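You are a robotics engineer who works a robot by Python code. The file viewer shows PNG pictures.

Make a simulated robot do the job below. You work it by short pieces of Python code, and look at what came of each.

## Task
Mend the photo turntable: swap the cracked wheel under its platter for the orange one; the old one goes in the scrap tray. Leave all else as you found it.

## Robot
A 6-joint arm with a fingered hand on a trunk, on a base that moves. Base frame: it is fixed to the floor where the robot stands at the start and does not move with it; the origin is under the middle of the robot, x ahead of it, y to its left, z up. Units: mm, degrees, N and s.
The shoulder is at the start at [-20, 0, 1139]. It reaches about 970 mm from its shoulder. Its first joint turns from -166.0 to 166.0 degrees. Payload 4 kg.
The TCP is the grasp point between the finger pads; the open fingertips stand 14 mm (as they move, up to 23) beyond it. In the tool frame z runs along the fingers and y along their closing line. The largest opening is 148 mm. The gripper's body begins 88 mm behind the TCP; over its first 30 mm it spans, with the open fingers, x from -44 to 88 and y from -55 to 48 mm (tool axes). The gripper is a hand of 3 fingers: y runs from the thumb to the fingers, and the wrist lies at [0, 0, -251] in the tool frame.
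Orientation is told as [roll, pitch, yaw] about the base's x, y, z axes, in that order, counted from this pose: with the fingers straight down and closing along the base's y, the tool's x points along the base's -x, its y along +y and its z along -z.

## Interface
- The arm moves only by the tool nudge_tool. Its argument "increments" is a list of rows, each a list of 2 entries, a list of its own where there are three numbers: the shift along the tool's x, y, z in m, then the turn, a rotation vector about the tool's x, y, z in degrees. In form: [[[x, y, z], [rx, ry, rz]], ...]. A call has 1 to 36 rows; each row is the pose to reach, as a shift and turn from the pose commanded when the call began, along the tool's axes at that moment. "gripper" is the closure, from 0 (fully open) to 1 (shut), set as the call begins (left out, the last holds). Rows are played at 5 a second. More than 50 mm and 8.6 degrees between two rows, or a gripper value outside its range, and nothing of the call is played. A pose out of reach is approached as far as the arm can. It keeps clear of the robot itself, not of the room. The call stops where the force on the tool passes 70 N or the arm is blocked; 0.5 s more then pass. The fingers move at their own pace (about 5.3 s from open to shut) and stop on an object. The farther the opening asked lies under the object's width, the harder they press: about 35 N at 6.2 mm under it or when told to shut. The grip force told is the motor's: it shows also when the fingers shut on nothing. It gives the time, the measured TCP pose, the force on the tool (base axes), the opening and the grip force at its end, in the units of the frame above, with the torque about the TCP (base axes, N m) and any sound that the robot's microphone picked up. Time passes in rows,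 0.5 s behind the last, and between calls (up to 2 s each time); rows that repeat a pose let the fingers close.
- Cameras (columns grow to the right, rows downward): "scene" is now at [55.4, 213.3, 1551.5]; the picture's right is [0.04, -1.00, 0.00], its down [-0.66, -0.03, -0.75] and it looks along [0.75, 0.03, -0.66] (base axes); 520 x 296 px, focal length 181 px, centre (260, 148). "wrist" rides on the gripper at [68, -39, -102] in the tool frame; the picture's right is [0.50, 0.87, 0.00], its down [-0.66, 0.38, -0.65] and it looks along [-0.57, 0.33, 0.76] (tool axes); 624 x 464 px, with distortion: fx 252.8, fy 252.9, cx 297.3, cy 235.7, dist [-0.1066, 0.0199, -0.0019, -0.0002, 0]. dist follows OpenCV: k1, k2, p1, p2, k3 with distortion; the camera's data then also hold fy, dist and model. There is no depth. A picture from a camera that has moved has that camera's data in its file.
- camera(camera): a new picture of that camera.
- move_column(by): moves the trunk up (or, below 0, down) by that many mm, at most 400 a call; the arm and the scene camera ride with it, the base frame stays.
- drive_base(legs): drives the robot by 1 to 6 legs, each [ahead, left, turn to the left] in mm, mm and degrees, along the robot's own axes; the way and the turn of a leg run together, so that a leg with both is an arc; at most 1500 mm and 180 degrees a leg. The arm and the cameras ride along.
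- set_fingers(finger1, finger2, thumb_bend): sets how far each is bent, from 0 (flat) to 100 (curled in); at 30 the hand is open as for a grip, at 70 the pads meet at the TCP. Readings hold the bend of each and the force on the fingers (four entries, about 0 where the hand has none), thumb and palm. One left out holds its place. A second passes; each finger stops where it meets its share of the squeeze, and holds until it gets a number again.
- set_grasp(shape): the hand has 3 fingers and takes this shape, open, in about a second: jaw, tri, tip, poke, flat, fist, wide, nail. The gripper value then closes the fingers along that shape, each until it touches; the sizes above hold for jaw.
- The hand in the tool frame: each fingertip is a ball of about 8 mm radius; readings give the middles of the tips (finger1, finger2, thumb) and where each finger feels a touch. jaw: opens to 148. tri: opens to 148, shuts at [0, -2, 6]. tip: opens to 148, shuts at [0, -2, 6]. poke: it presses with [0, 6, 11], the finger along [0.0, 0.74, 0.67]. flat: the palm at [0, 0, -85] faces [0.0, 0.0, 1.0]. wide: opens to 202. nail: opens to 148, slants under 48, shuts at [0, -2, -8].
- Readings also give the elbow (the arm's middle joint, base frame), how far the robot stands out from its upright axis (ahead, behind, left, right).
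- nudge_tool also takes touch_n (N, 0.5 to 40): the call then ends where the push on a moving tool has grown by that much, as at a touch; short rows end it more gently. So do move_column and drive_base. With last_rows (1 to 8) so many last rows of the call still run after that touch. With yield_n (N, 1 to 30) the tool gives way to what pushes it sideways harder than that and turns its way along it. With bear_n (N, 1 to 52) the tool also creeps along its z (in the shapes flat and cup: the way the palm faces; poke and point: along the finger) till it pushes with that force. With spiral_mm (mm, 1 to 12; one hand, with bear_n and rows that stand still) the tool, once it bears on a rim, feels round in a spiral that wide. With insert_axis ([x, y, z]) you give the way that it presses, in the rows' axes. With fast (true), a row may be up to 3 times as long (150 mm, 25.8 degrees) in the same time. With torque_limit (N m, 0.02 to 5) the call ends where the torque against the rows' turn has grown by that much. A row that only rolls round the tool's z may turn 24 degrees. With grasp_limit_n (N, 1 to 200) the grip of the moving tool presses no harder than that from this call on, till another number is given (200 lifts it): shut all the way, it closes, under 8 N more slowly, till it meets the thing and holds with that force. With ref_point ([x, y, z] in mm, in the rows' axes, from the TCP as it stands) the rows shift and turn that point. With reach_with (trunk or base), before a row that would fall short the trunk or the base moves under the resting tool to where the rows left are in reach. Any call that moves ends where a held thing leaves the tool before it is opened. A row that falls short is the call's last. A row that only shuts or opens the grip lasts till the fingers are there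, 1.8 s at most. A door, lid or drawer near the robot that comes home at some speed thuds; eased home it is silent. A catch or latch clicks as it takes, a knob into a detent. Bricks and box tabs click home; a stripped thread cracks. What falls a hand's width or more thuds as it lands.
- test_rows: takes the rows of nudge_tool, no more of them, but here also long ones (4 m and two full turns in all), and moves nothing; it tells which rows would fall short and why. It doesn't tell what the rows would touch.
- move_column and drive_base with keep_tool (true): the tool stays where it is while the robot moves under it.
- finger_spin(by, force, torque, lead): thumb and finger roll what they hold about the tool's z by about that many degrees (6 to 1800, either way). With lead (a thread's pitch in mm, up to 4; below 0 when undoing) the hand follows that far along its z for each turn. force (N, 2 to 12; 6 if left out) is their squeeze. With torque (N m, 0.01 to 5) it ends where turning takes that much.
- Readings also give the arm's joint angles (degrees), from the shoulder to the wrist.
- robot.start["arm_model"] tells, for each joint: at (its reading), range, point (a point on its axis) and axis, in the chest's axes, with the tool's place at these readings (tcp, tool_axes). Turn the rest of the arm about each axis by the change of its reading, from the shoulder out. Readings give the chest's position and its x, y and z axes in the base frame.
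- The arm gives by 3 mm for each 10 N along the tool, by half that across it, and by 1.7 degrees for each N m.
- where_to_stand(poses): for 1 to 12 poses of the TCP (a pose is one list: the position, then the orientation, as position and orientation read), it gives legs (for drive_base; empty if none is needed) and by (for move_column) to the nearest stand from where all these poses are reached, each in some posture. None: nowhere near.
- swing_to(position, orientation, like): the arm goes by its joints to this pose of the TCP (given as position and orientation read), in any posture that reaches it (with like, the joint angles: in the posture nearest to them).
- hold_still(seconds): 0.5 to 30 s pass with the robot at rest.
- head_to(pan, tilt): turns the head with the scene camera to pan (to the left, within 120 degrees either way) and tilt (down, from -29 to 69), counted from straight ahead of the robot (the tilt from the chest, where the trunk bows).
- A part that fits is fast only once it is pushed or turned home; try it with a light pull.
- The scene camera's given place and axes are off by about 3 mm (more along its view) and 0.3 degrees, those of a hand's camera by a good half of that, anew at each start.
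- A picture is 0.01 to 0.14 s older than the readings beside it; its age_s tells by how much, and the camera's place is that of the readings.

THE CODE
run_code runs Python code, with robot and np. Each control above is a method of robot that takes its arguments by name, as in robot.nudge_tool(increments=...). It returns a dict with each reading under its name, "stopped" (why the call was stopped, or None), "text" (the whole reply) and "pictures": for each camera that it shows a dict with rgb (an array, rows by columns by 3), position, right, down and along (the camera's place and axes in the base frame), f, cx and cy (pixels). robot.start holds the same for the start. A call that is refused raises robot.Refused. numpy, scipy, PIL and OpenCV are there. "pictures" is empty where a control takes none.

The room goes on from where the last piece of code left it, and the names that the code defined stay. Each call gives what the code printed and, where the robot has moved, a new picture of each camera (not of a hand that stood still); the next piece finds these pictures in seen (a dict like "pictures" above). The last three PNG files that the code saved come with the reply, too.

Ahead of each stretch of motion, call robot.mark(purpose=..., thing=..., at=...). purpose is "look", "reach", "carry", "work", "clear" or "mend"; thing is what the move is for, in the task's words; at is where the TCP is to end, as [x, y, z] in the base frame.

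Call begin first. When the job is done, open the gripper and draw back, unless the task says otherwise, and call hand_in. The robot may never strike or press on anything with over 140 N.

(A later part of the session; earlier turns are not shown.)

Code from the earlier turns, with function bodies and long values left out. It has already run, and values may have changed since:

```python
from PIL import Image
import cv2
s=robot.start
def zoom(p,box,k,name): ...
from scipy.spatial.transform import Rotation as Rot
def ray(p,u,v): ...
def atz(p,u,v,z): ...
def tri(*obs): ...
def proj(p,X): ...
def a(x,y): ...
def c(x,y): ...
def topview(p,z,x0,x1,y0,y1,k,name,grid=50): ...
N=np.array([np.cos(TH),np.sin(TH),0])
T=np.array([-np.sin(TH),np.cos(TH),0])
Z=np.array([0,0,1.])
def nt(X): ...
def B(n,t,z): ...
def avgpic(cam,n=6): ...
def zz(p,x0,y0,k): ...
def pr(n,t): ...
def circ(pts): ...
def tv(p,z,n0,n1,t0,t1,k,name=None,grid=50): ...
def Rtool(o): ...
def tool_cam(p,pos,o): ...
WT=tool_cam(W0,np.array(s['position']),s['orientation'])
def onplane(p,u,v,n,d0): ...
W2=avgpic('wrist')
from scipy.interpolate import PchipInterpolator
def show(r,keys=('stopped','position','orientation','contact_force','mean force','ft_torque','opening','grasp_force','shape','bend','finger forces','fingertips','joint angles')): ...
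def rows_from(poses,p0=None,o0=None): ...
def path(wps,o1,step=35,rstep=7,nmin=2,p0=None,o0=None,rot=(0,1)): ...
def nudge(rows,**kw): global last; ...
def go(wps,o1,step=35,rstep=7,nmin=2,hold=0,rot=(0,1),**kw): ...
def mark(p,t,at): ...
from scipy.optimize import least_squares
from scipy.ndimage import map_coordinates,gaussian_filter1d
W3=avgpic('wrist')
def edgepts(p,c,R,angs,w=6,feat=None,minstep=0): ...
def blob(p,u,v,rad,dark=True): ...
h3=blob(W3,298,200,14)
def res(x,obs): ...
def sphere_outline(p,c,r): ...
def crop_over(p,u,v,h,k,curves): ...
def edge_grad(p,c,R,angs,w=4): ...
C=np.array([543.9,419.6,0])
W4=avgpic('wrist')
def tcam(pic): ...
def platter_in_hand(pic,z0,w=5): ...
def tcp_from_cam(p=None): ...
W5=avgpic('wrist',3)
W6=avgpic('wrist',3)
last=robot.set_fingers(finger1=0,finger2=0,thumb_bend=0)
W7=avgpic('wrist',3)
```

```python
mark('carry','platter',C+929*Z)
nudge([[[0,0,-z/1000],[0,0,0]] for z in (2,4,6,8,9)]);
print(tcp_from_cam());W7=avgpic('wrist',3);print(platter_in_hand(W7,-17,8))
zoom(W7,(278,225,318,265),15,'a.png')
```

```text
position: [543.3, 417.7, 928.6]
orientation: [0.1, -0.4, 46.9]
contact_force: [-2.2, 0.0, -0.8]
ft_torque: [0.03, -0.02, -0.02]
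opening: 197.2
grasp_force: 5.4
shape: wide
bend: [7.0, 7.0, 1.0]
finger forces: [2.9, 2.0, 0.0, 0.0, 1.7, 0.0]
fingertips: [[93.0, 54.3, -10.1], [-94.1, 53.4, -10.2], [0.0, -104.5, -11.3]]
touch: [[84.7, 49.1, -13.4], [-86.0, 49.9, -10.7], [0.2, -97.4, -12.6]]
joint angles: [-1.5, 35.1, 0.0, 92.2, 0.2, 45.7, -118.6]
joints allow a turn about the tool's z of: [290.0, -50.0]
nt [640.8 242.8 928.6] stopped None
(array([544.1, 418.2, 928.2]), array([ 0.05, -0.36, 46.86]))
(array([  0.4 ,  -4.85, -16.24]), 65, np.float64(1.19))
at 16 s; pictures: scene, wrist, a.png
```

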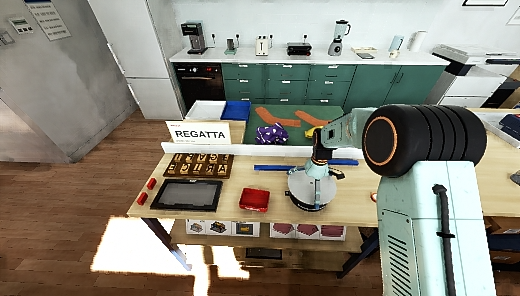

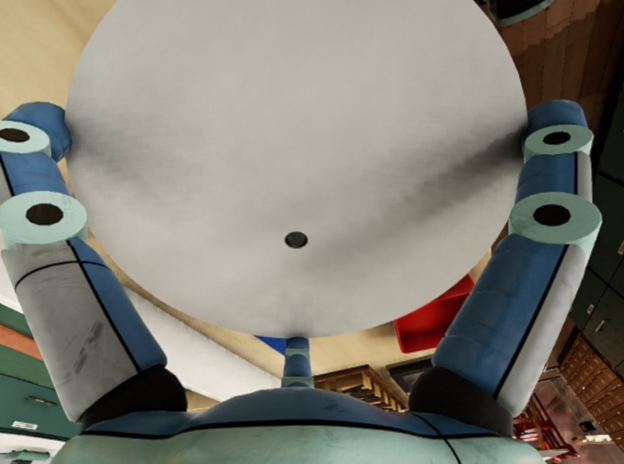

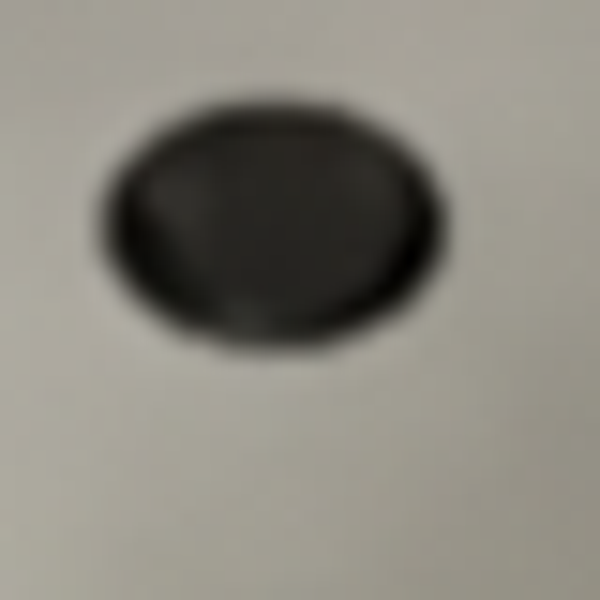

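```python
mark('mend','platter',C+928*Z)
nudge([[[0,0,.001],[0,0,0]]]*4,gripper=0.9,grasp_limit_n=22);
print(tcp_from_cam());W7=avgpic('wrist',3);print(platter_in_hand(W7,-14,5))
```

```text
position: [543.4, 417.7, 928.8]
orientation: [0.2, -0.4, 46.9]
contact_force: [1.0, -0.7, -0.3]
mean force: [-0.22, -0.06, 0.3]
ft_torque: [0.04, 0.01, 0.02]
opening: 198.4
grasp_force: 5.2
shape: wide
bend: [7.0, 7.0, 2.0]
finger forces: [2.1, 1.5, 0.1, 0.0, 2.0, 0.0]
fingertips: [[93.0, 54.3, -10.1], [-94.1, 53.4, -10.2], [0.0, -104.5, -11.3]]
touch: [[84.9, 50.1, -11.9], [-85.7, 50.1, -10.0], [-0.4, -98.4, -14.0]]
joint angles: [-1.5, 35.1, 0.0, 92.1, 0.2, 45.8, -118.6]
joints allow a turn about the tool's z of: [290.0, -50.0]
nt [640.9 242.8 928.8] stopped None
(array([544.2, 418.1, 928.4]), array([ 0.08, -0.34, 46.87]))
(array([  0.68,  -1.41, -13.49]), 70, np.float64(0.46))
at 18 s; pictures: scene, wrist
```

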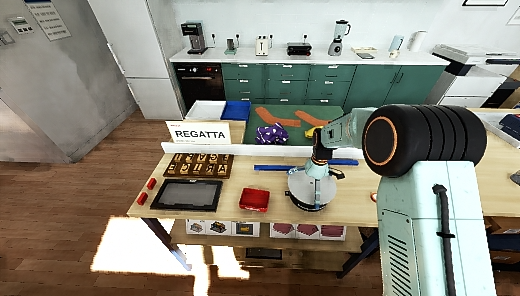

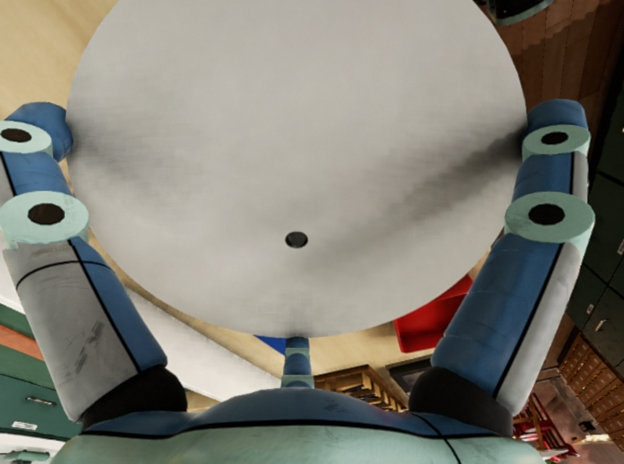

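```python
last=robot.set_fingers(finger1=14,finger2=14,thumb_bend=11);show(last)
print(tcp_from_cam());W7=avgpic('wrist',3);print(platter_in_hand(W7,-14,5))
```

```text
position: [543.1, 417.2, 930.6]
orientation: [0.0, -0.5, 46.8]
contact_force: [0.1, -1.0, 5.0]
mean force: [-0.25, -0.64, 3.4]
ft_torque: [0.03, -0.08, 0.0]
opening: 168.4
grasp_force: 8.3
shape: fingers
bend: [7.0, 8.0, 5.0]
finger forces: [5.0, 5.1, 0.0, 0.0, 6.3, 0.0]
fingertips: [[93.4, 53.3, -9.2], [-92.2, 54.1, -9.7], [-0.4, -103.9, -8.5]]
touch: [[84.8, 49.7, -11.0], [-86.5, 49.9, -8.8], [0.3, -97.5, -10.2]]
joint angles: [-1.4, 34.9, 0.0, 92.2, 0.1, 45.7, -118.5]
nt [640.5 242.4 930.6] stopped None
(array([544.1, 418. , 931.6]), array([-0.05, -0.48, 46.74]))
(array([  0.27,   0.66, -11.69]), 60, np.float64(0.26))
at 18 s; pictures: scene, wrist
```

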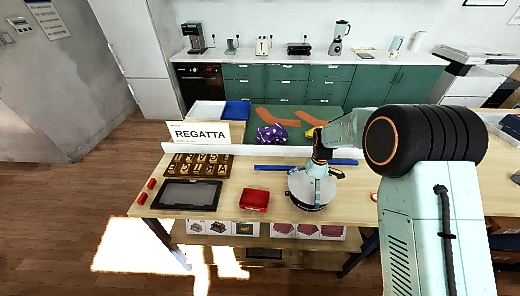

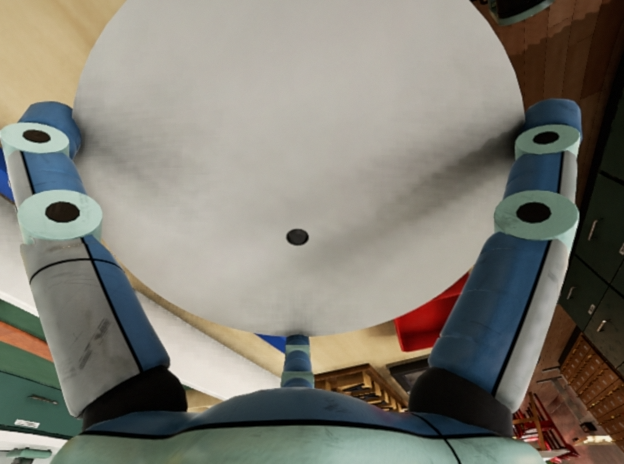

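```python
mark('carry','platter',C+936*Z)
nudge([[[0,0,-z/1000],[0,0,0]] for z in (2,4,6,8,8,8)]);
print(tcp_from_cam());W8=avgpic('wrist',3);print(platter_in_hand(W8,-11,5))
zoom(W8,(278,215,318,255),15,'a.png')
```

```text
position: [544.5, 417.2, 937.2]
orientation: [0.4, -0.5, 46.8]
contact_force: [-0.3, -1.0, 2.0]
mean force: [0.57, -1.32, 0.75]
ft_torque: [0.14, 0.05, 0.01]
opening: 164.6
grasp_force: 4.6
shape: fingers
bend: [9.0, 11.0, 5.0]
finger forces: [3.0, 1.9, 0.1, 0.0, 4.2, 0.0]
fingertips: [[90.6, 53.2, -6.7], [-89.1, 52.7, -6.5], [-0.6, -102.2, -7.0]]
touch: [[84.0, 52.0, -3.5], [-86.0, 51.4, -0.6], [0.0, -95.5, -7.5]]
joint angles: [-1.3, 34.3, 0.0, 91.9, 0.5, 46.7, -119.0]
joints allow a turn about the tool's z of: [290.0, -50.0]
nt [641.8 242.  937.2] stopped None
(array([544.9, 417.5, 937. ]), array([ 0.23, -0.51, 46.81]))
(array([ -2.61,   1.86, -11.63]), 51, np.float64(1.12))
at 20 s; pictures: scene, wrist, a.png
```

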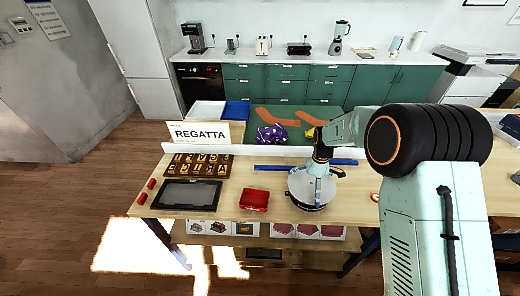

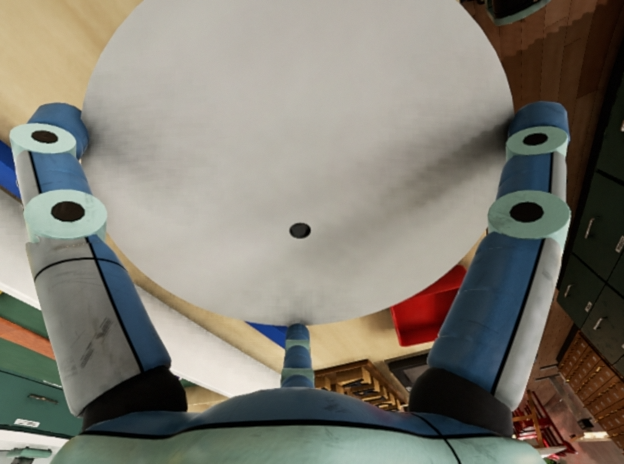

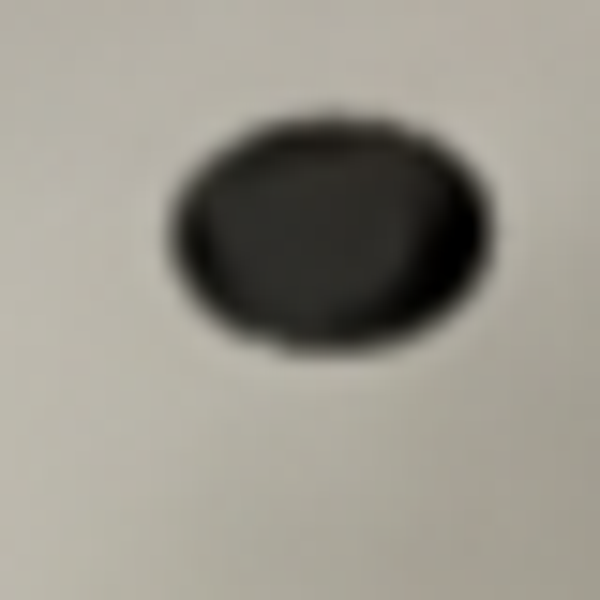

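```python
AM=s['arm_model']
def fk(q,r=None,pts=False):
    r=r or last
    R=np.eye(3);t=np.zeros(3);P=[]
    for i in range(7):
        ax=np.array(AM['axis'][i]);p=np.array(AM['point'][i]);P.append(R@p+t)
        if not ax.any():continue
        Ri=Rot.from_rotvec(ax/np.linalg.norm(ax)*np.radians(q[i]-AM['at'][i])).as_matrix()
        t=R@(p-Ri@p)+t;R=R@Ri
    Rc=np.array(r['chest axes']).T;pc=np.array(r['chest position'])
    out=pc+Rc@(R@np.array(AM['tcp'])+t),Rc@R@np.array(AM['tool_axes']).T
    return (*out,[pc+Rc@p for p in P]) if pts else out
LO=np.array(AM['range'])[:,0];HI=np.array(AM['range'])[:,1];IDX=[0,1,3,4,5,6]
def ik(p,R,q0):
    def f(x):
        q=np.zeros(7);q[IDX]=x;pp,RR=fk(q);return np.r_[pp-p,300*Rot.from_matrix(RR@R.T).as_rotvec()]
    o=least_squares(f,np.array(q0,float)[IDX]);q=np.zeros(7);q[IDX]=o.x;return q,np.linalg.norm(o.fun)
def side(psi,th,rho=0):
    psi,th=np.radians([psi,th]);h=np.cos(psi)*N+np.sin(psi)*T
    z=np.cos(th)*h-np.sin(th)*Z;y=-np.sin(th)*h-np.cos(th)*Z
    R=np.c_[np.cross(y,z),y,z]@Rot.from_euler('z',rho,degrees=True).as_matrix()
    return Rot.from_matrix(R@np.diag([-1.,1,-1])).as_euler('xyz',degrees=True)
def H(psi):return np.cos(np.radians(psi))*N+np.sin(np.radians(psi))*T
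print(fk(last['joint angles'])[0],last['position'])
def allik(p,o):
    out=[]
    for q5,q6 in[(0,-40),(90,50),(-90,50),(90,-50),(-90,-50),(170,40)]:
        q,e=ik(p,Rtool(o),[0,40,0,110,q5,q6,0]);q=(q+180)%360-180
        if e<1 and not any(np.abs(q-w).max()<2 for w in out):out.append(q)
    return [(q.round().astype(int).tolist(),bool(((q>=LO)&(q<=HI)).all())) for q in out]
for psi in(-45,0,30,45,60):
    print(psi,allik(C-130*H(psi)+945*Z,side(psi,5)))
print('park',allik(B(640,54,890),side(0,5)))
```

```text
[544.1694394  416.64709728 937.78182704] [544.5, 417.2, 937.2]
-45 [([-43, 53, 0, 117, 88, -89, 175], False), ([-43, 53, 0, 117, -92, 89, -5], True)]
0 [([-5, 58, 0, 153, 6, -122, -177], False), ([-5, 58, 0, 153, -174, 122, 3], False)]
30 [([35, 52, 0, 138, -65, -95, 168], True), ([35, 52, 0, 138, 115, 95, -12], True)]
45 [([39, 52, 0, 122, -84, -89, -178], False), ([39, 52, 0, 122, 96, 89, 2], True)]
60 [([39, 56, 0, 103, 81, 92, 16], True), ([39, 56, 0, 103, -99, -92, -165], True)]
park [([28, 60, 0, 122, -28, -93, 179], False), ([28, 60, 0, 122, 152, 93, -1], True)]
at 20 s; pictures: none, as the robot has not moved
```

```python
TZ=857.
def handpts(rt):
    pts=[]
    zt=6 if rt<85 else 6-(rt-85)*.72
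    for an in np.radians([30,150,-90]):
        e=np.array([np.cos(an),np.sin(an),0])
        for r_,z_,rad in[(rt,zt,9),(rt,zt-23,10),(max(40,38+rt*.38),-48,11),(36,-88,14),(36,-120,16)]:pts.append([*(e*r_+[0,0,z_]),rad])
    pts+=[[0,0,-135,50],[0,0,-190,45],[0,0,-251,60],[76,-44,-113,28],[50,-30,-140,25]]
    return np.array(pts)
def cyl_d(P,c,R,z0,z1):
    dr=np.linalg.norm(P[:,:2]-np.array(c)[:2],axis=1)-R;dz=np.maximum(z0-P[:,2],P[:,2]-z1)
    return np.where((dr<0)&(dz<0),np.maximum(dr,dz),np.hypot(np.maximum(dr,0),np.maximum(dz,0)))
def box_d(P,n0,n1,t0,t1,z0,z1):
    Q=np.c_[P@N,P@T,P[:,2]];d=np.maximum([n0,t0,z0]-Q,Q-[n1,t1,z1]);return np.linalg.norm(np.maximum(d,0),axis=1)+np.minimum(d.max(1),0)
OBS=dict(table=lambda P:box_d(P,517,900,-144,1100,800,TZ),platter=lambda P:cyl_d(P,C,100,925,941),drum=lambda P:cyl_d(P,C,83,857,925),
 wheel=lambda P:cyl_d(P,B(632,-53,0),24,857,872),board=lambda P:box_d(P,888,900,-144,1100,857,940),barR=lambda P:box_d(P,835,862,-50,195,857,875),barL=lambda P:box_d(P,780,805,255,502,857,875),tray=lambda P:box_d(P,550,660,422,552,857,895))
def clear(poses,rts,skip=()):
    out={}
    rts=np.broadcast_to(rts,(len(poses),))
    for k,fn in OBS.items():
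        if k in skip:continue
        d=[]
        for (p,R),rt in zip(poses,rts):
            hp=handpts(rt);d.append((fn(p+hp[:,:3]@R.T)-hp[:,3]).min())
        out[k]=(round(float(min(d))),int(np.argmin(d)))
    return out
def jpath(wps,o1,q1,step=35,rstep=8.2,rot=(0,1),ease=.35):
    p0=np.array(last['position']);q0=np.array(last['joint angles']);q1,e=ik(wps[-1],Rtool(o1),q1);print('q1',q1.round(),round(e,2))
    P=np.array([p0]+list(wps));d=np.r_[0,np.cumsum(np.linalg.norm(np.diff(P,axis=0),axis=1))];f=PchipInterpolator(d/d[-1],P)
    for n in range(3,37):
        u=np.arange(n+1)/n;u=np.clip((1-ease)*u+ease*(3*u**2-2*u**3),0,1);Q=f(u);w=np.clip((u-rot[0])/(rot[1]-rot[0]),0,1)
        Rs=Rot.from_matrix([fk(q0+(q1-q0)*x)[1] for x in w]);ms=np.degrees((Rs[:-1].inv()*Rs[1:]).magnitude()).max()
        if np.linalg.norm(np.diff(Q,axis=0),axis=1).max()<=step and ms<=rstep:break
    print('rows',n,'turn step',round(ms,1));return list(zip(Q[1:],Rs[1:].as_matrix()))
def jtrace(ps,every=3):
    q=np.array(last['joint angles']);o=[]
    for p,R in ps:q,e=ik(p,R,q);o.append(np.r_[q,e])
    o=np.array(o);print(np.r_[o[::every],o[-1:]].round().astype(int))
PL=C-160*H(45)+955*Z;OL=side(45,0,60)
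ps=jpath([C-15*H(45)+985*Z,C-80*H(45)+1040*Z,C-150*H(45)+1015*Z,PL],OL,[39,52,0,122,96,89,62],rot=(.04,1))
jtrace(ps);rts=np.maximum(109-2.8*np.arange(len(ps)),45)
print(clear(ps[2:],rts[2:]),clear(ps[2:],109));print(robot.test_rows(increments=rows_from(ps))['text'])
```

```text
q1 [ 44.  54.   0. 121.  91.  95.  60.] 0.0
rows 36 turn step 10.2
[[  -1   34    0   92    0   47 -119    0]
 [   0   34    0   87    4   56 -110    0]
 [   3   37    0   81   10   67  -92    0]
 [   7   39    0   75   17   78  -72    0]
 [  13   40    0   74   25   86  -50    0]
 [  19   40    0   76   34   92  -28    0]
 [  25   41    0   82   42   93   -8    0]
 [  31   41    0   90   51   94   10    0]
 [  37   42    0   98   59   93   25    0]
 [  41   44    0  106   68   92   39    0]
 [  43   47    0  113   77   92   49    0]
 [  44   51    0  118   86   93   57    0]
 [  44   54    0  121   91   95   60    0]]
{'table': (28, 33), 'platter': (9, 0), 'drum': (30, 1), 'wheel': (90, 31), 'board': (165, 4), 'barR': (155, 6), 'barL': (106, 3), 'tray': (117, 0)} {'table': (-13, 32), 'platter': (15, 0), 'drum': (37, 0), 'wheel': (90, 31), 'board': (148, 5), 'barR': (140, 7), 'barL': (105, 5), 'tray': (117, 0)}
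would fall short: row 22, 23, 24, 25, 26, 27, 28, 29, 30, 31, 32, 33, 34, 35, 36 (row 22: joint 6 at its end (1 is at the shoulder); short by 6.0 mm and 147.0 degrees; another posture of the arm reaches the last pose; with reach_with the robot looks for a place from which the rows are in reach)
fingertips at the last pose, as now bent (base frame): [[465.0, 272.0, 849.0], [386.0, 316.0, 1006.0], [543.0, 231.0, 1006.0]]
at 20 s; pictures: scene, wrist
```

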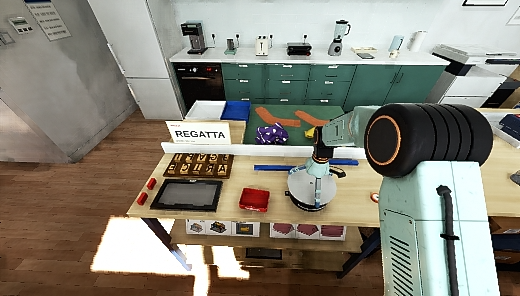

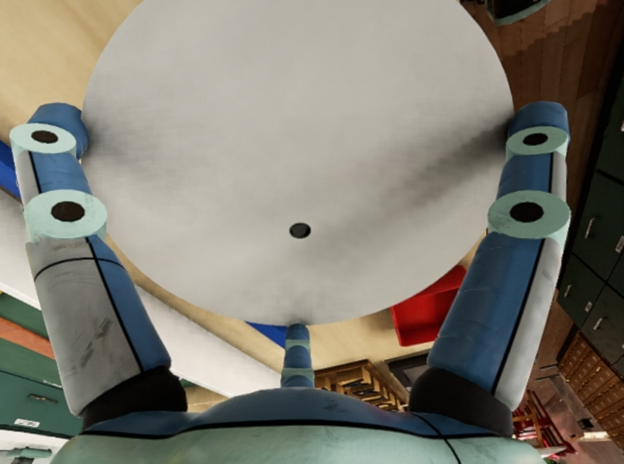

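```python
def jpath(wps,o1,q1,step=38,rstep=8.2,rot=(0,1),ease=.2,p0=None):
    p0=np.array(last['position'] if p0 is None else p0);q0=np.array(last['joint angles']);q1,e=ik(wps[-1],Rtool(o1),q1);print('q1',q1.round(),round(e,2))
    P=np.array([p0]+list(wps));d=np.r_[0,np.cumsum(np.linalg.norm(np.diff(P,axis=0),axis=1))];f=PchipInterpolator(d/d[-1],P)
    for n in range(3,70):
        u=np.arange(n+1)/n;u=np.clip((1-ease)*u+ease*(3*u**2-2*u**3),0,1);Q=f(u);w=np.clip((u-rot[0])/(rot[1]-rot[0]),0,1)
        Rs=Rot.from_matrix([fk(q0+(q1-q0)*x)[1] for x in w]);ms=np.degrees((Rs[:-1].inv()*Rs[1:]).magnitude()).max()
        if np.linalg.norm(np.diff(Q,axis=0),axis=1).max()<=step and ms<=rstep:break
    print('rows',n,'turn step',round(ms,1));return list(zip(Q[1:],Rs[1:].as_matrix()))
def ori(R):return Rot.from_matrix(R@np.diag([-1.,1,-1])).as_euler('xyz',degrees=True)
CMD=[np.array([544.3,417.9,936.]),Rtool([0.1,-0.35,46.8])]
def rows_cmd(ps):return rows_from(ps,CMD[0],ori(CMD[1]))
def play(ps,quiet=False,**kw):
    global last,CMD
    last=robot.nudge_tool(increments=rows_cmd(ps),**kw)
    if not quiet or last['stopped']:show(last)
    if last['stopped'] or 'short' in last['text']:
        p,o=tcp_from_cam();CMD=[p,Rtool(o)];print('CMD reset',p,o);return False
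    CMD=[np.array(ps[-1][0]),np.array(ps[-1][1])];return True
def move(wps,o1=None,step=35,rstep=7,nmin=2,hold=0,rot=(0,1),**kw):
    ps=path(wps,ori(CMD[1]) if o1 is None else o1,step,rstep,nmin,p0=CMD[0],o0=ori(CMD[1]),rot=rot);return play(ps+ps[-1:]*hold,**kw)
ps=jpath([C-12*H(45)+985*Z,C-80*H(45)+1040*Z,C-150*H(45)+1015*Z,PL],OL,[39,52,0,122,96,89,62],rot=(.05,1),p0=CMD[0])
k=(len(ps)+5)//2
print(robot.test_rows(increments=rows_cmd(ps[:k]))['text'])
mark('mend','platter',PL)
ok=play(ps[:5],quiet=True,gripper=0.0,grasp_limit_n=200) and play(ps[5:k],gripper=0.6) and play(ps[k:])
print(tcp_from_cam(),PL,OL)
```

```text
q1 [ 44.  54.   0. 121.  91.  95.  60.] 0.0
rows 43 turn step 8.1
every row is in reach
fingertips at the last pose, as now bent (base frame): [[590.0, 384.0, 1056.0], [492.0, 267.0, 961.0], [425.0, 337.0, 1110.0]]
position: [498.7, 333.3, 1039.0]
orientation: [-51.0, 31.8, -129.5]
contact_force: [-0.4, -0.8, -0.3]
ft_torque: [0.0, -0.01, -0.04]
opening: 80.4
grasp_force: 0.1
shape: wide
bend: [48.0, 48.0, 48.0]
finger forces: [0.0, 0.0, 0.0, 0.0, 0.0, 0.0]
fingertips: [[42.2, 24.3, 6.1], [-42.2, 23.8, 5.8], [-0.3, -47.9, 5.2]]
joint angles: [26.7, 40.5, 0.0, 83.9, 44.7, 93.5, -2.6]
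joints allow a turn about the tool's z of: [170.0, -170.0]
nt [ 573.7  174.9 1039. ] stopped None
position: [468.8, 277.5, 955.2]
orientation: [-90.0, -60.2, 151.9]
contact_force: [0.5, -0.2, -0.1]
ft_torque: [-0.01, -0.01, 0.0]
opening: 80.4
grasp_force: 0.0
shape: wide
bend: [48.0, 48.0, 48.0]
finger forces: [0.0, 0.0, 0.0, 0.0, 0.0, 0.0]
fingertips: [[42.2, 24.3, 6.1], [-42.2, 23.8, 5.8], [-0.3, -47.9, 5.2]]
joint angles: [44.0, 53.9, 0.0, 120.8, 91.2, 94.7, 60.7]
joints allow a turn about the tool's z of: [110.0, -230.0]
nt [529.  130.2 955.2] stopped None
(array([468.5, 277.5, 956. ]), array([-90.05, -60.12, 151.96])) [468.29187762 278.59144767 955.        ] [-90.  -60.  151.8]
at 29 s; pictures: scene, wrist
```

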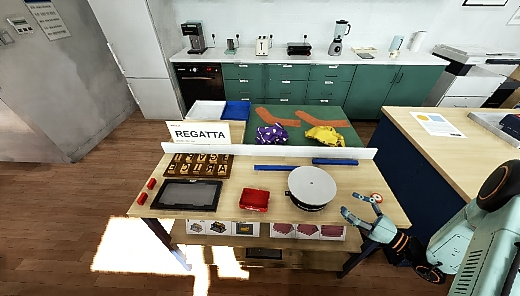

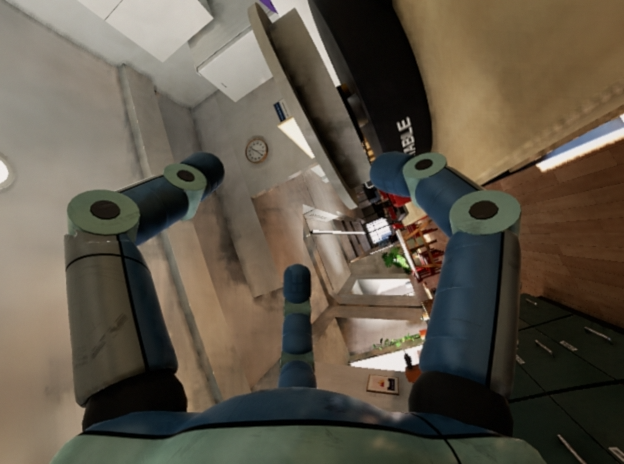

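```python
W9=avgpic('wrist',10);S9=avgpic('scene')
def sideview(p,c,k,name,half=125,z0=845,z1=965,gain=1):
    d=np.array(c)-p['position'];d[2]=0;L=np.linalg.norm(d);d/=L;rt=np.cross(d,Z)
    zs=np.arange(z1,z0,-1/k);xs=np.arange(-half,half,1/k);ZZ,XX=np.meshgrid(zs,xs,indexing='ij')
    P=np.array([c[0],c[1],0])+XX.ravel()[:,None]*rt+ZZ.ravel()[:,None]*Z;uv=proj(p,P).astype(np.float32)
    im=cv2.remap(p['rgb'],uv[:,0].reshape(XX.shape),uv[:,1].reshape(XX.shape),cv2.INTER_CUBIC)
    im=np.ascontiguousarray((255*(im/255.)**(1/gain)).astype(np.uint8))
    for z in range(int(np.ceil(z0/10)*10),z1,10):
        cv2.putText(im,str(z),(0,int((z1-z)*k)+4),0,.4,(0,255,255),1)
        for x in range(-(half//20)*20,half,20):cv2.drawMarker(im,(int((x+half)*k),int((z1-z)*k)),(0,255,255),0,5,1)
    Image.fromarray(im).save(name);print('cam z',p['position'][2],'dist',L)
sideview(W9,C,6,'a.png',gain=1.6)
tv(S9,857,450,1000,-700,700,1.1,'b.png');
```

```text
cam z 916.5 dist 271.9183884918414
at 29 s; pictures: a.png, b.png
```

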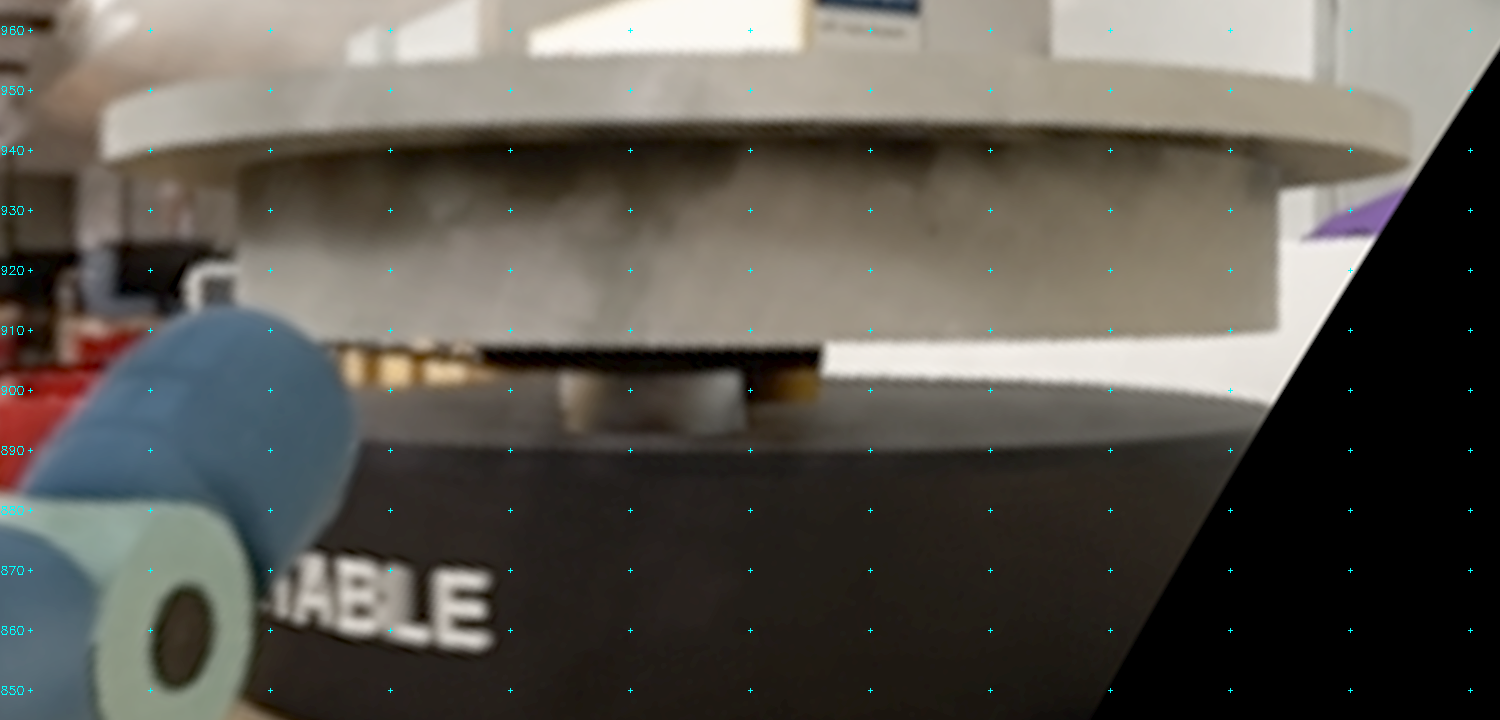

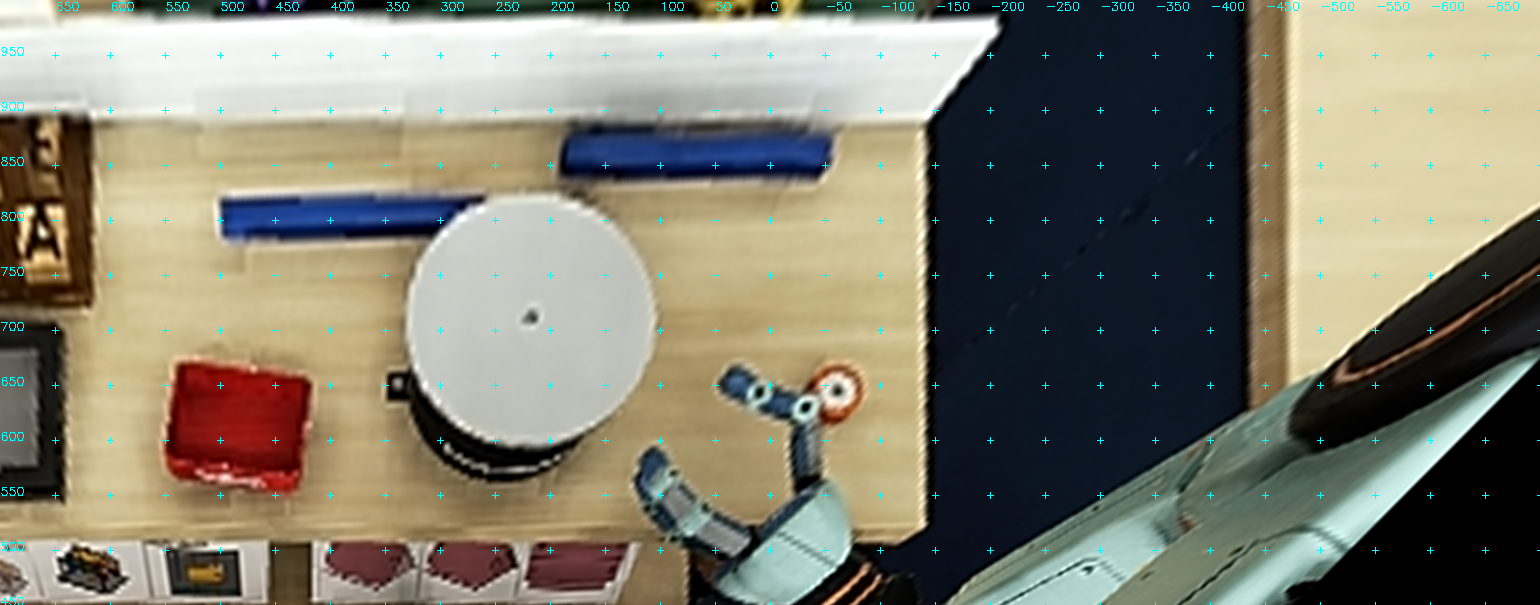

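```python
print([onplane(WT,u,v,np.array([1.,0,0]),9).round(1) for u,v in [(103,209),(185,176),(593-484,209),(593-424,163),(593-491,209),(593-475,146)]])
for o in (8,10):print([onplane(WT,u,v,np.array([1.,0,0]),o).round(1) for u,v in [(103,209),(185,176),(593-484,209),(593-424,163)]])
zoom(W9,(50,120,540,400),3,'a.png')
zoom(S9,(320,170,460,290),9,'b.png')
```

```text
[array([  9. , -67.1, -48.1]), array([  9. , -54.1, -17.4]), array([  9. , -65.9, -47.3]), array([  9. , -61.7, -13.8]), array([  9. , -67.3, -48.2]), array([  9. , -79.2, -17.4])]
[array([  8. , -67.6, -47.2]), array([  8. , -54.3, -15.9]), array([  8. , -66.3, -46.3]), array([  8. , -62.1, -12.3])]
[array([ 10. , -66.6, -49. ]), array([ 10. , -53.8, -18.8]), array([ 10. , -65.4, -48.2]), array([ 10. , -61.3, -15.3])]
at 29 s; pictures: a.png, b.png
```

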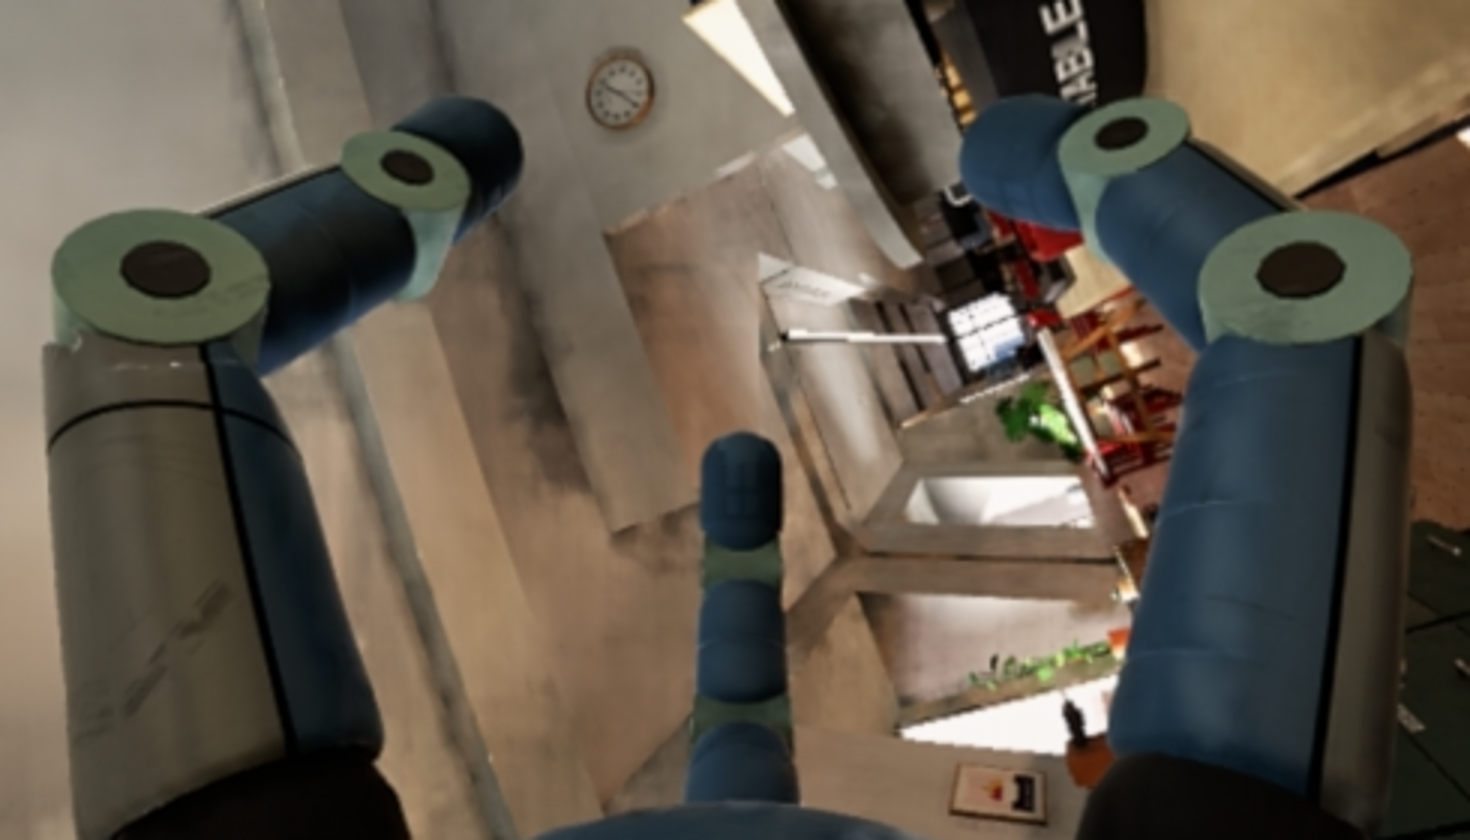

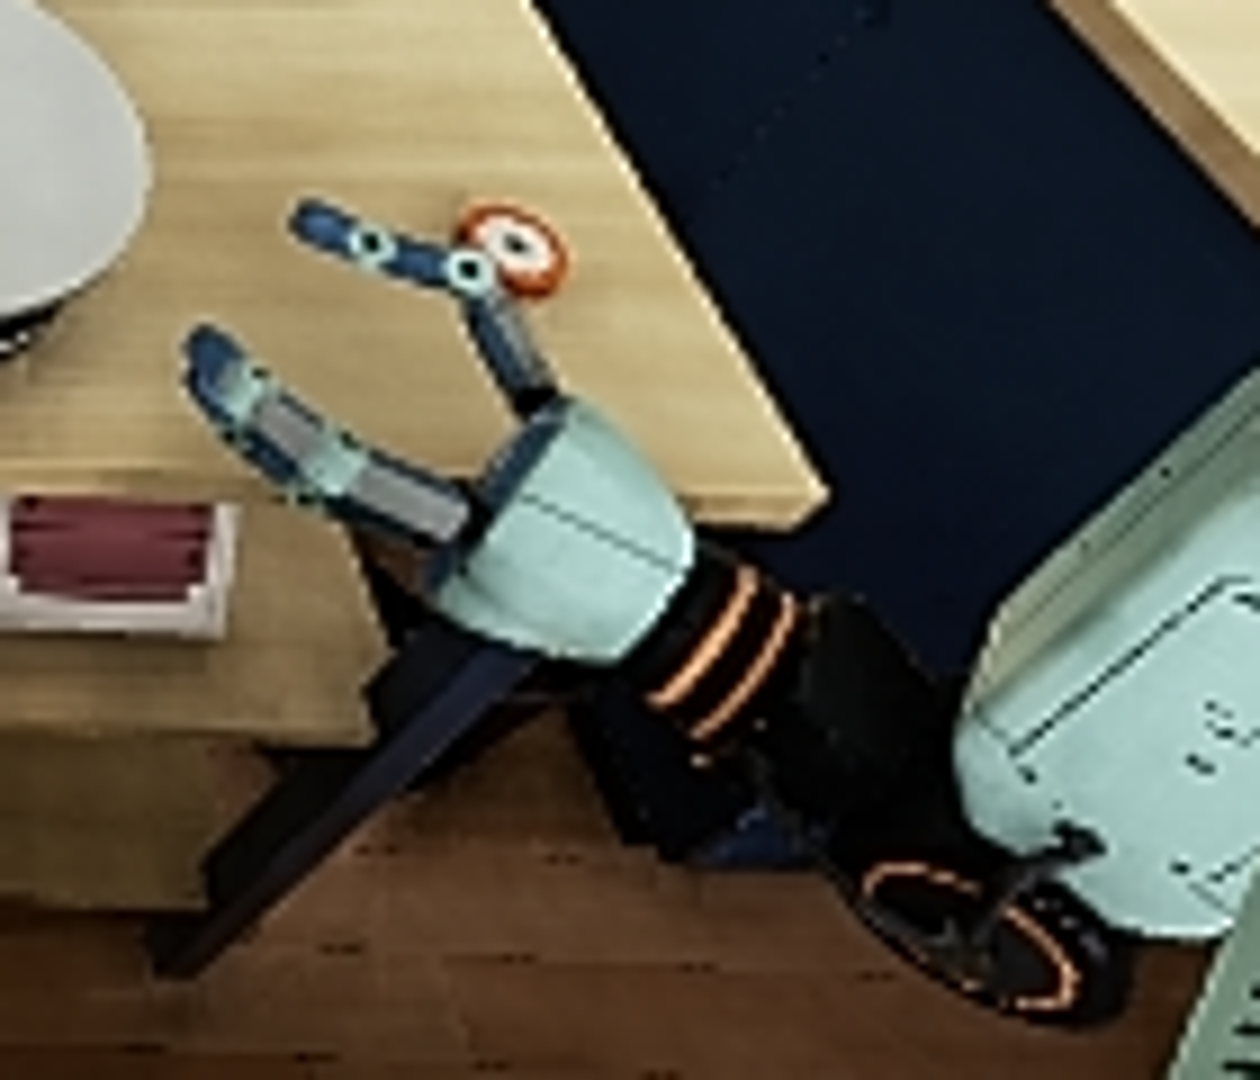

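```python
OS=side(45,0,0)
mark('reach','platter',C-135*H(45)+962*Z)
move([C-135*H(45)+962*Z],OS,rstep=8.3,quiet=True)
last=robot.set_fingers(finger1=31,finger2=31,thumb_bend=82);show(last)
```

```text
position: [479.8, 299.2, 962.2]
orientation: [-90.0, -0.2, 151.9]
contact_force: [1.2, -0.4, -1.0]
mean force: [0.15, 0.23, 0.01]
ft_torque: [0.0, 0.03, 0.0]
opening: 61.3
grasp_force: 0.2
shape: fingers
bend: [31.0, 31.0, 82.0]
finger forces: [0.0, 0.0, 0.0, 0.0, 0.1, 0.1]
fingertips: [[69.8, 39.2, 6.1], [-68.5, 39.3, 5.7], [-0.1, 10.4, -8.3]]
joint angles: [40.5, 52.4, 0.0, 121.4, 94.7, 94.3, 1.6]
nt [545.8 147.8 962.2] stopped None
at 33 s; pictures: scene, wrist
```

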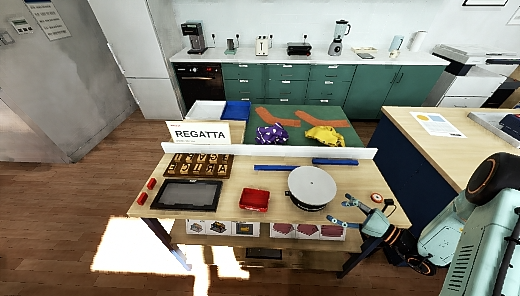

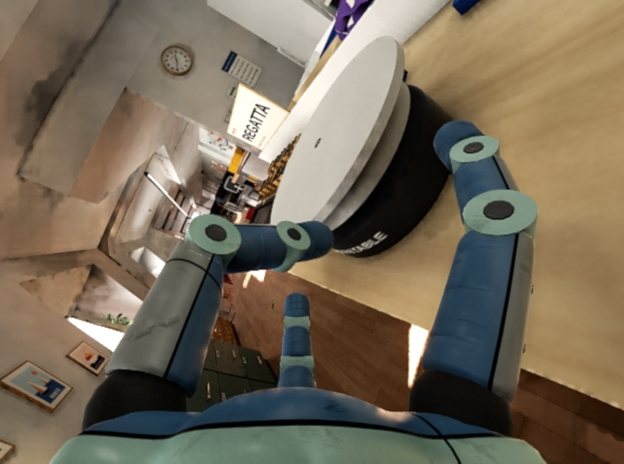

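```python
W10=avgpic('wrist');print(tcp_from_cam(W10),CMD[0])
def ring(c,R,n=120):
    an=np.linspace(0,2*np.pi,n,endpoint=False);return np.array(c)+R*(np.outer(np.cos(an),N)+np.outer(np.sin(an),T))
Image.fromarray(crop_over(W10,345,140,125,5,[proj(W10,ring(C+z*Z,R)) for z,R in[(941.3,100),(933.3,100),(910.5,82),(941.3,5.5)]])).save('a.png')
pr('hub',tri(blob(W10,318,143,8),h3,blob(W4,296,239,16)))
```

```text
(array([479.5, 299.8, 962.1]), array([-8.9940e+01, -1.3000e-01,  1.5184e+02])) [480.10564674 300.62403397 962.        ]
hub [543.9 419.9 940.3] [642.1 244.8 940.3] [0.7, 0.3, 0.8]
at 33 s; pictures: a.png
```

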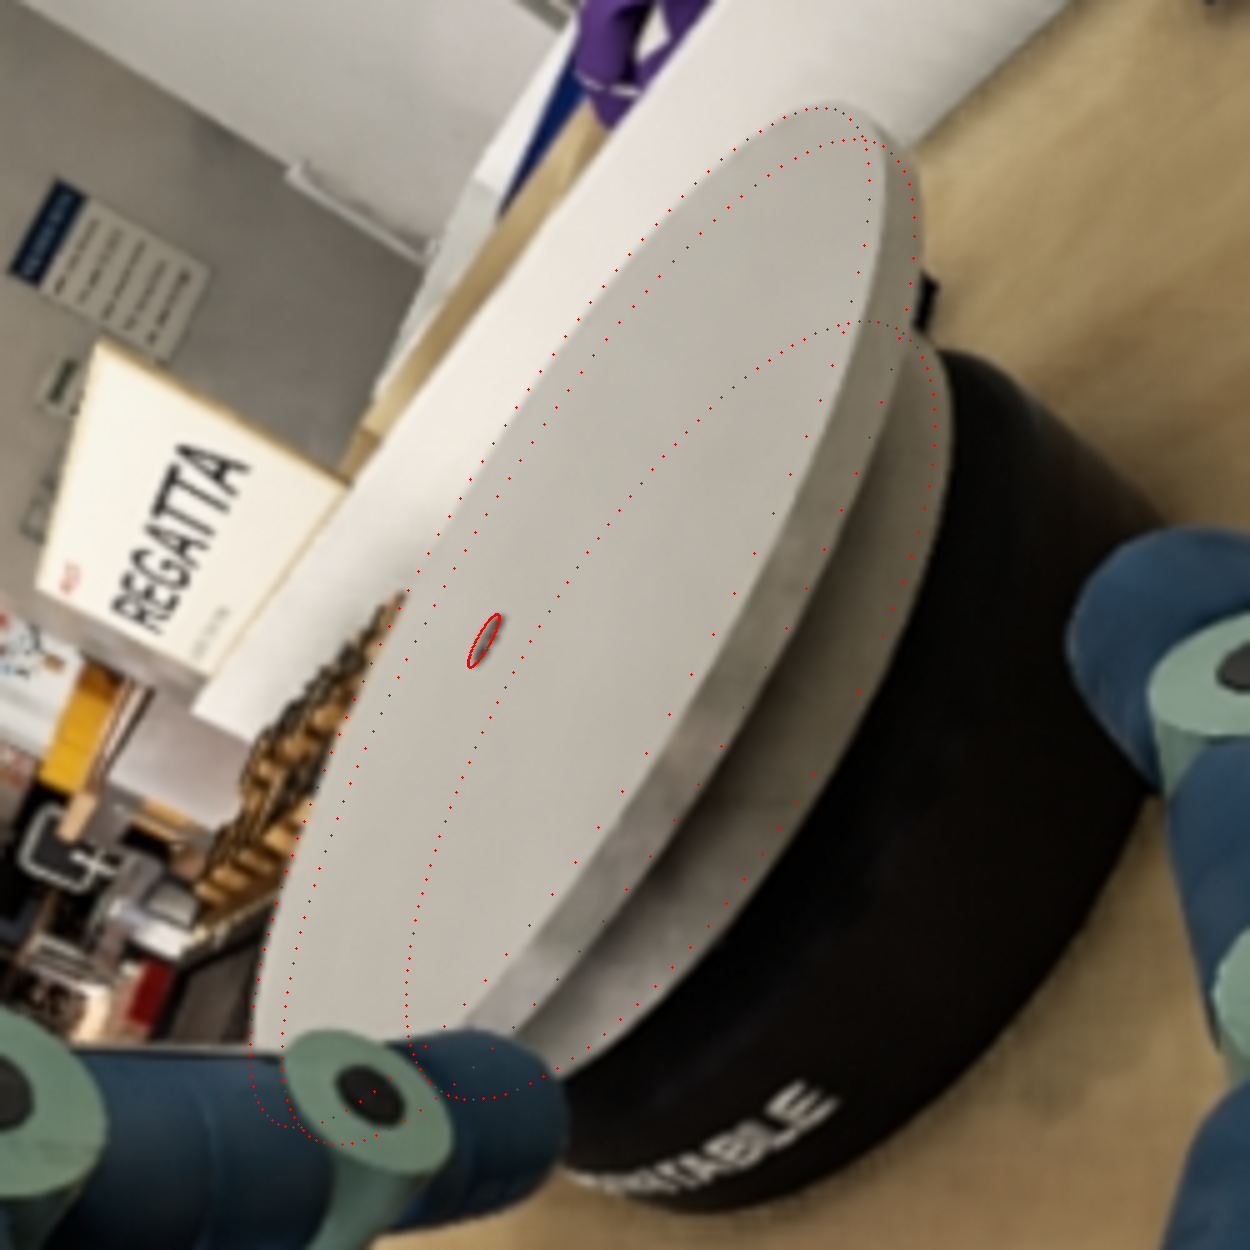

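```python
CT=np.c_[WT['right'],WT['down'],WT['along']]
def corr(p,x):
    q=dict(p);M=Rot.from_matrix(np.c_[p['right'],p['down'],p['along']]).as_matrix()
    q['position']=p['position']+M@x[:3];M=M@Rot.from_rotvec(np.radians(x[3:6])).as_matrix();q['right'],q['down'],q['along']=M.T;return q
def snap(p,X,w=6,thr=4,keep=None):
    uv=proj(p,X);tg=np.roll(uv,-1,0)-np.roll(uv,1,0);nr=np.c_[tg[:,1],-tg[:,0]];nr/=np.linalg.norm(nr,axis=1)[:,None]
    F=p['rgb'].astype(float)@[.3,.59,.11];ss=np.arange(-w,w+.01,.1);out=[]
    for i,(q,n_) in enumerate(zip(uv,nr)):
        if keep is not None and not keep[i]:continue
        L=q+ss[:,None]*n_
        if L.min()<1 or L[:,0].max()>F.shape[1]-2 or L[:,1].max()>F.shape[0]-2:continue
        col=p['rgb'][L[:,1].astype(int),L[:,0].astype(int)].astype(int)
        if (col[:,2]-col[:,0]).max()>18 or (col[:,1]-col[:,0]).max()>12:continue
        d=np.abs(gaussian_filter1d(map_coordinates(F,[L[:,1],L[:,0]],order=1),6,order=1))*10;j=d.argmax()
        if d[j]>thr and 3<j<len(ss)-4:out.append((i,*L[j],*n_))
    return np.array(out)
def nearside(p,X,c,R,m=.0):
    d=p['position'][:2]-c[:2];return ((X[:,:2]-c[:2])@d)/R>R+m*np.linalg.norm(d)
x0=np.array([0,0,2.,0,0,0]);obs=[]
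for nm,p in[('W2',W2),('W3',W3),('W4',W4),('W9',W9),('W10',W10)]:
    q=corr(p,x0);X=ring(C+940.5*Z,100.3);ns=nearside(q,X,C,100,.1);fs=~nearside(q,X,C,100,-.1)
    if nm=='W2':obs.append((p,0,snap(q,X,3,keep=fs)))
    elif nm=='W9':
        obs.append((p,0,snap(q,X,4,keep=ns)));obs.append((p,1,snap(q,ring(C+932.5*Z,100.3),4,keep=ns)))
        X=ring(C+910*Z,82);obs.append((p,2,snap(q,X,4,keep=nearside(q,X,C,82,.1))))
    elif nm=='W10':
        obs.append((p,0,snap(q,X,4)));obs.append((p,1,snap(q,ring(C+932.5*Z,100.3),4,keep=ns)))
        X=ring(C+910*Z,82);obs.append((p,2,snap(q,X,4,keep=nearside(q,X,C,82,.1))))
    else:obs.append((p,0,snap(q,X,6)))
print([len(o[2]) for o in obs])
pics=[W2,W3,W4,W9,W10]
def rs(x,parts=False):
    out=[]
    for p,k,e in obs:
        j=[i for i,w in enumerate(pics) if w is p][0]
        q=corr(p,x[:6]+x[13+6*j:19+6*j]);X=ring([x[6],x[7],x[8+k]],x[11] if k<2 else x[12])[e[:,0].astype(int)]
        d=((proj(q,X)-e[:,1:3])*e[:,3:5]).sum(1);out.append(np.sign(d)*np.sqrt(np.log1p((d/.4)**2))*.7)
    if parts:return out
    return np.concatenate(out+[x[:6]/[1.5,1.5,2.5,.2,.2,.2],x[13:]/np.tile([.4,.4,.4,.06,.06,.06],5)])
f=least_squares(rs,np.r_[x0,C[:2],940.5,932.5,910,100.3,82,np.zeros(30)]);print(f.x[:13].round(2));print(np.sqrt(np.diag(np.linalg.inv(f.jac.T@f.jac)))[:13].round(2));print(f.x[13:].reshape(5,6).round(2));print([np.median(np.abs(o)).round(2) for o in rs(f.x,True)])
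CAL=f.x[:6].copy();FIT=f.x.copy()
```

```text
[66, 82, 73, 36, 39, 36, 96, 29, 35]
[-1.3100e+00 -4.7000e-01 -8.6000e-01 -1.0000e-02  1.6000e-01  4.0000e-02
  5.4426e+02  4.1800e+02  9.4173e+02  9.3430e+02  9.1055e+02  1.0076e+02
  8.3270e+01]
[0.47 0.42 0.8  0.07 0.06 0.05 0.33 0.58 0.47 0.46 0.44 0.35 0.39]
[[ 0.53  0.35 -0.17 -0.05  0.07  0.01]
 [-0.08 -0.2   0.13  0.01 -0.    0.  ]
 [-0.58 -0.38 -0.09  0.03 -0.05 -0.02]
 [ 0.1   0.13  0.16 -0.   -0.    0.07]
 [-0.06  0.07 -0.06  0.02 -0.   -0.06]]
[np.float64(0.13), np.float64(0.16), np.float64(0.21), np.float64(0.34), np.float64(0.43), np.float64(0.38), np.float64(0.26), np.float64(0.57), np.float64(0.14)]
at 33 s; pictures: none, as the robot has not moved
```

```python
C=np.array([544.1,418.8,0])
mark('reach','platter',C-66*H(45)+961.5*Z)
move([C-105*H(45)+961.5*Z,C-66*H(45)+961.5*Z],OS,step=10,touch_n=3);print(tcp_from_cam(),CMD[0])
```

```text
position: [513.0, 359.8, 961.8]
orientation: [-90.0, -0.2, 151.9]
contact_force: [-0.1, -0.5, 0.4]
ft_torque: [-0.01, -0.02, -0.03]
opening: 61.6
grasp_force: 0.1
shape: fingers
bend: [31.0, 31.0, 82.0]
finger forces: [0.0, 0.0, 0.1, 0.0, 0.0, 0.0]
fingertips: [[69.6, 40.2, 6.0], [-69.6, 39.7, 6.0], [-0.1, 10.4, -8.3]]
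joint angles: [30.8, 52.0, 0.0, 119.5, 104.3, 92.7, 3.6]
joints allow a turn about the tool's z of: [160.0, -170.0]
nt [595.1 196.2 961.8] stopped None
(array([513.2, 359.7, 961.9]), array([-89.99,  -0.18, 151.98])) [512.91164952 360.63397216 961.5       ]
at 36 s; pictures: scene, wrist
```

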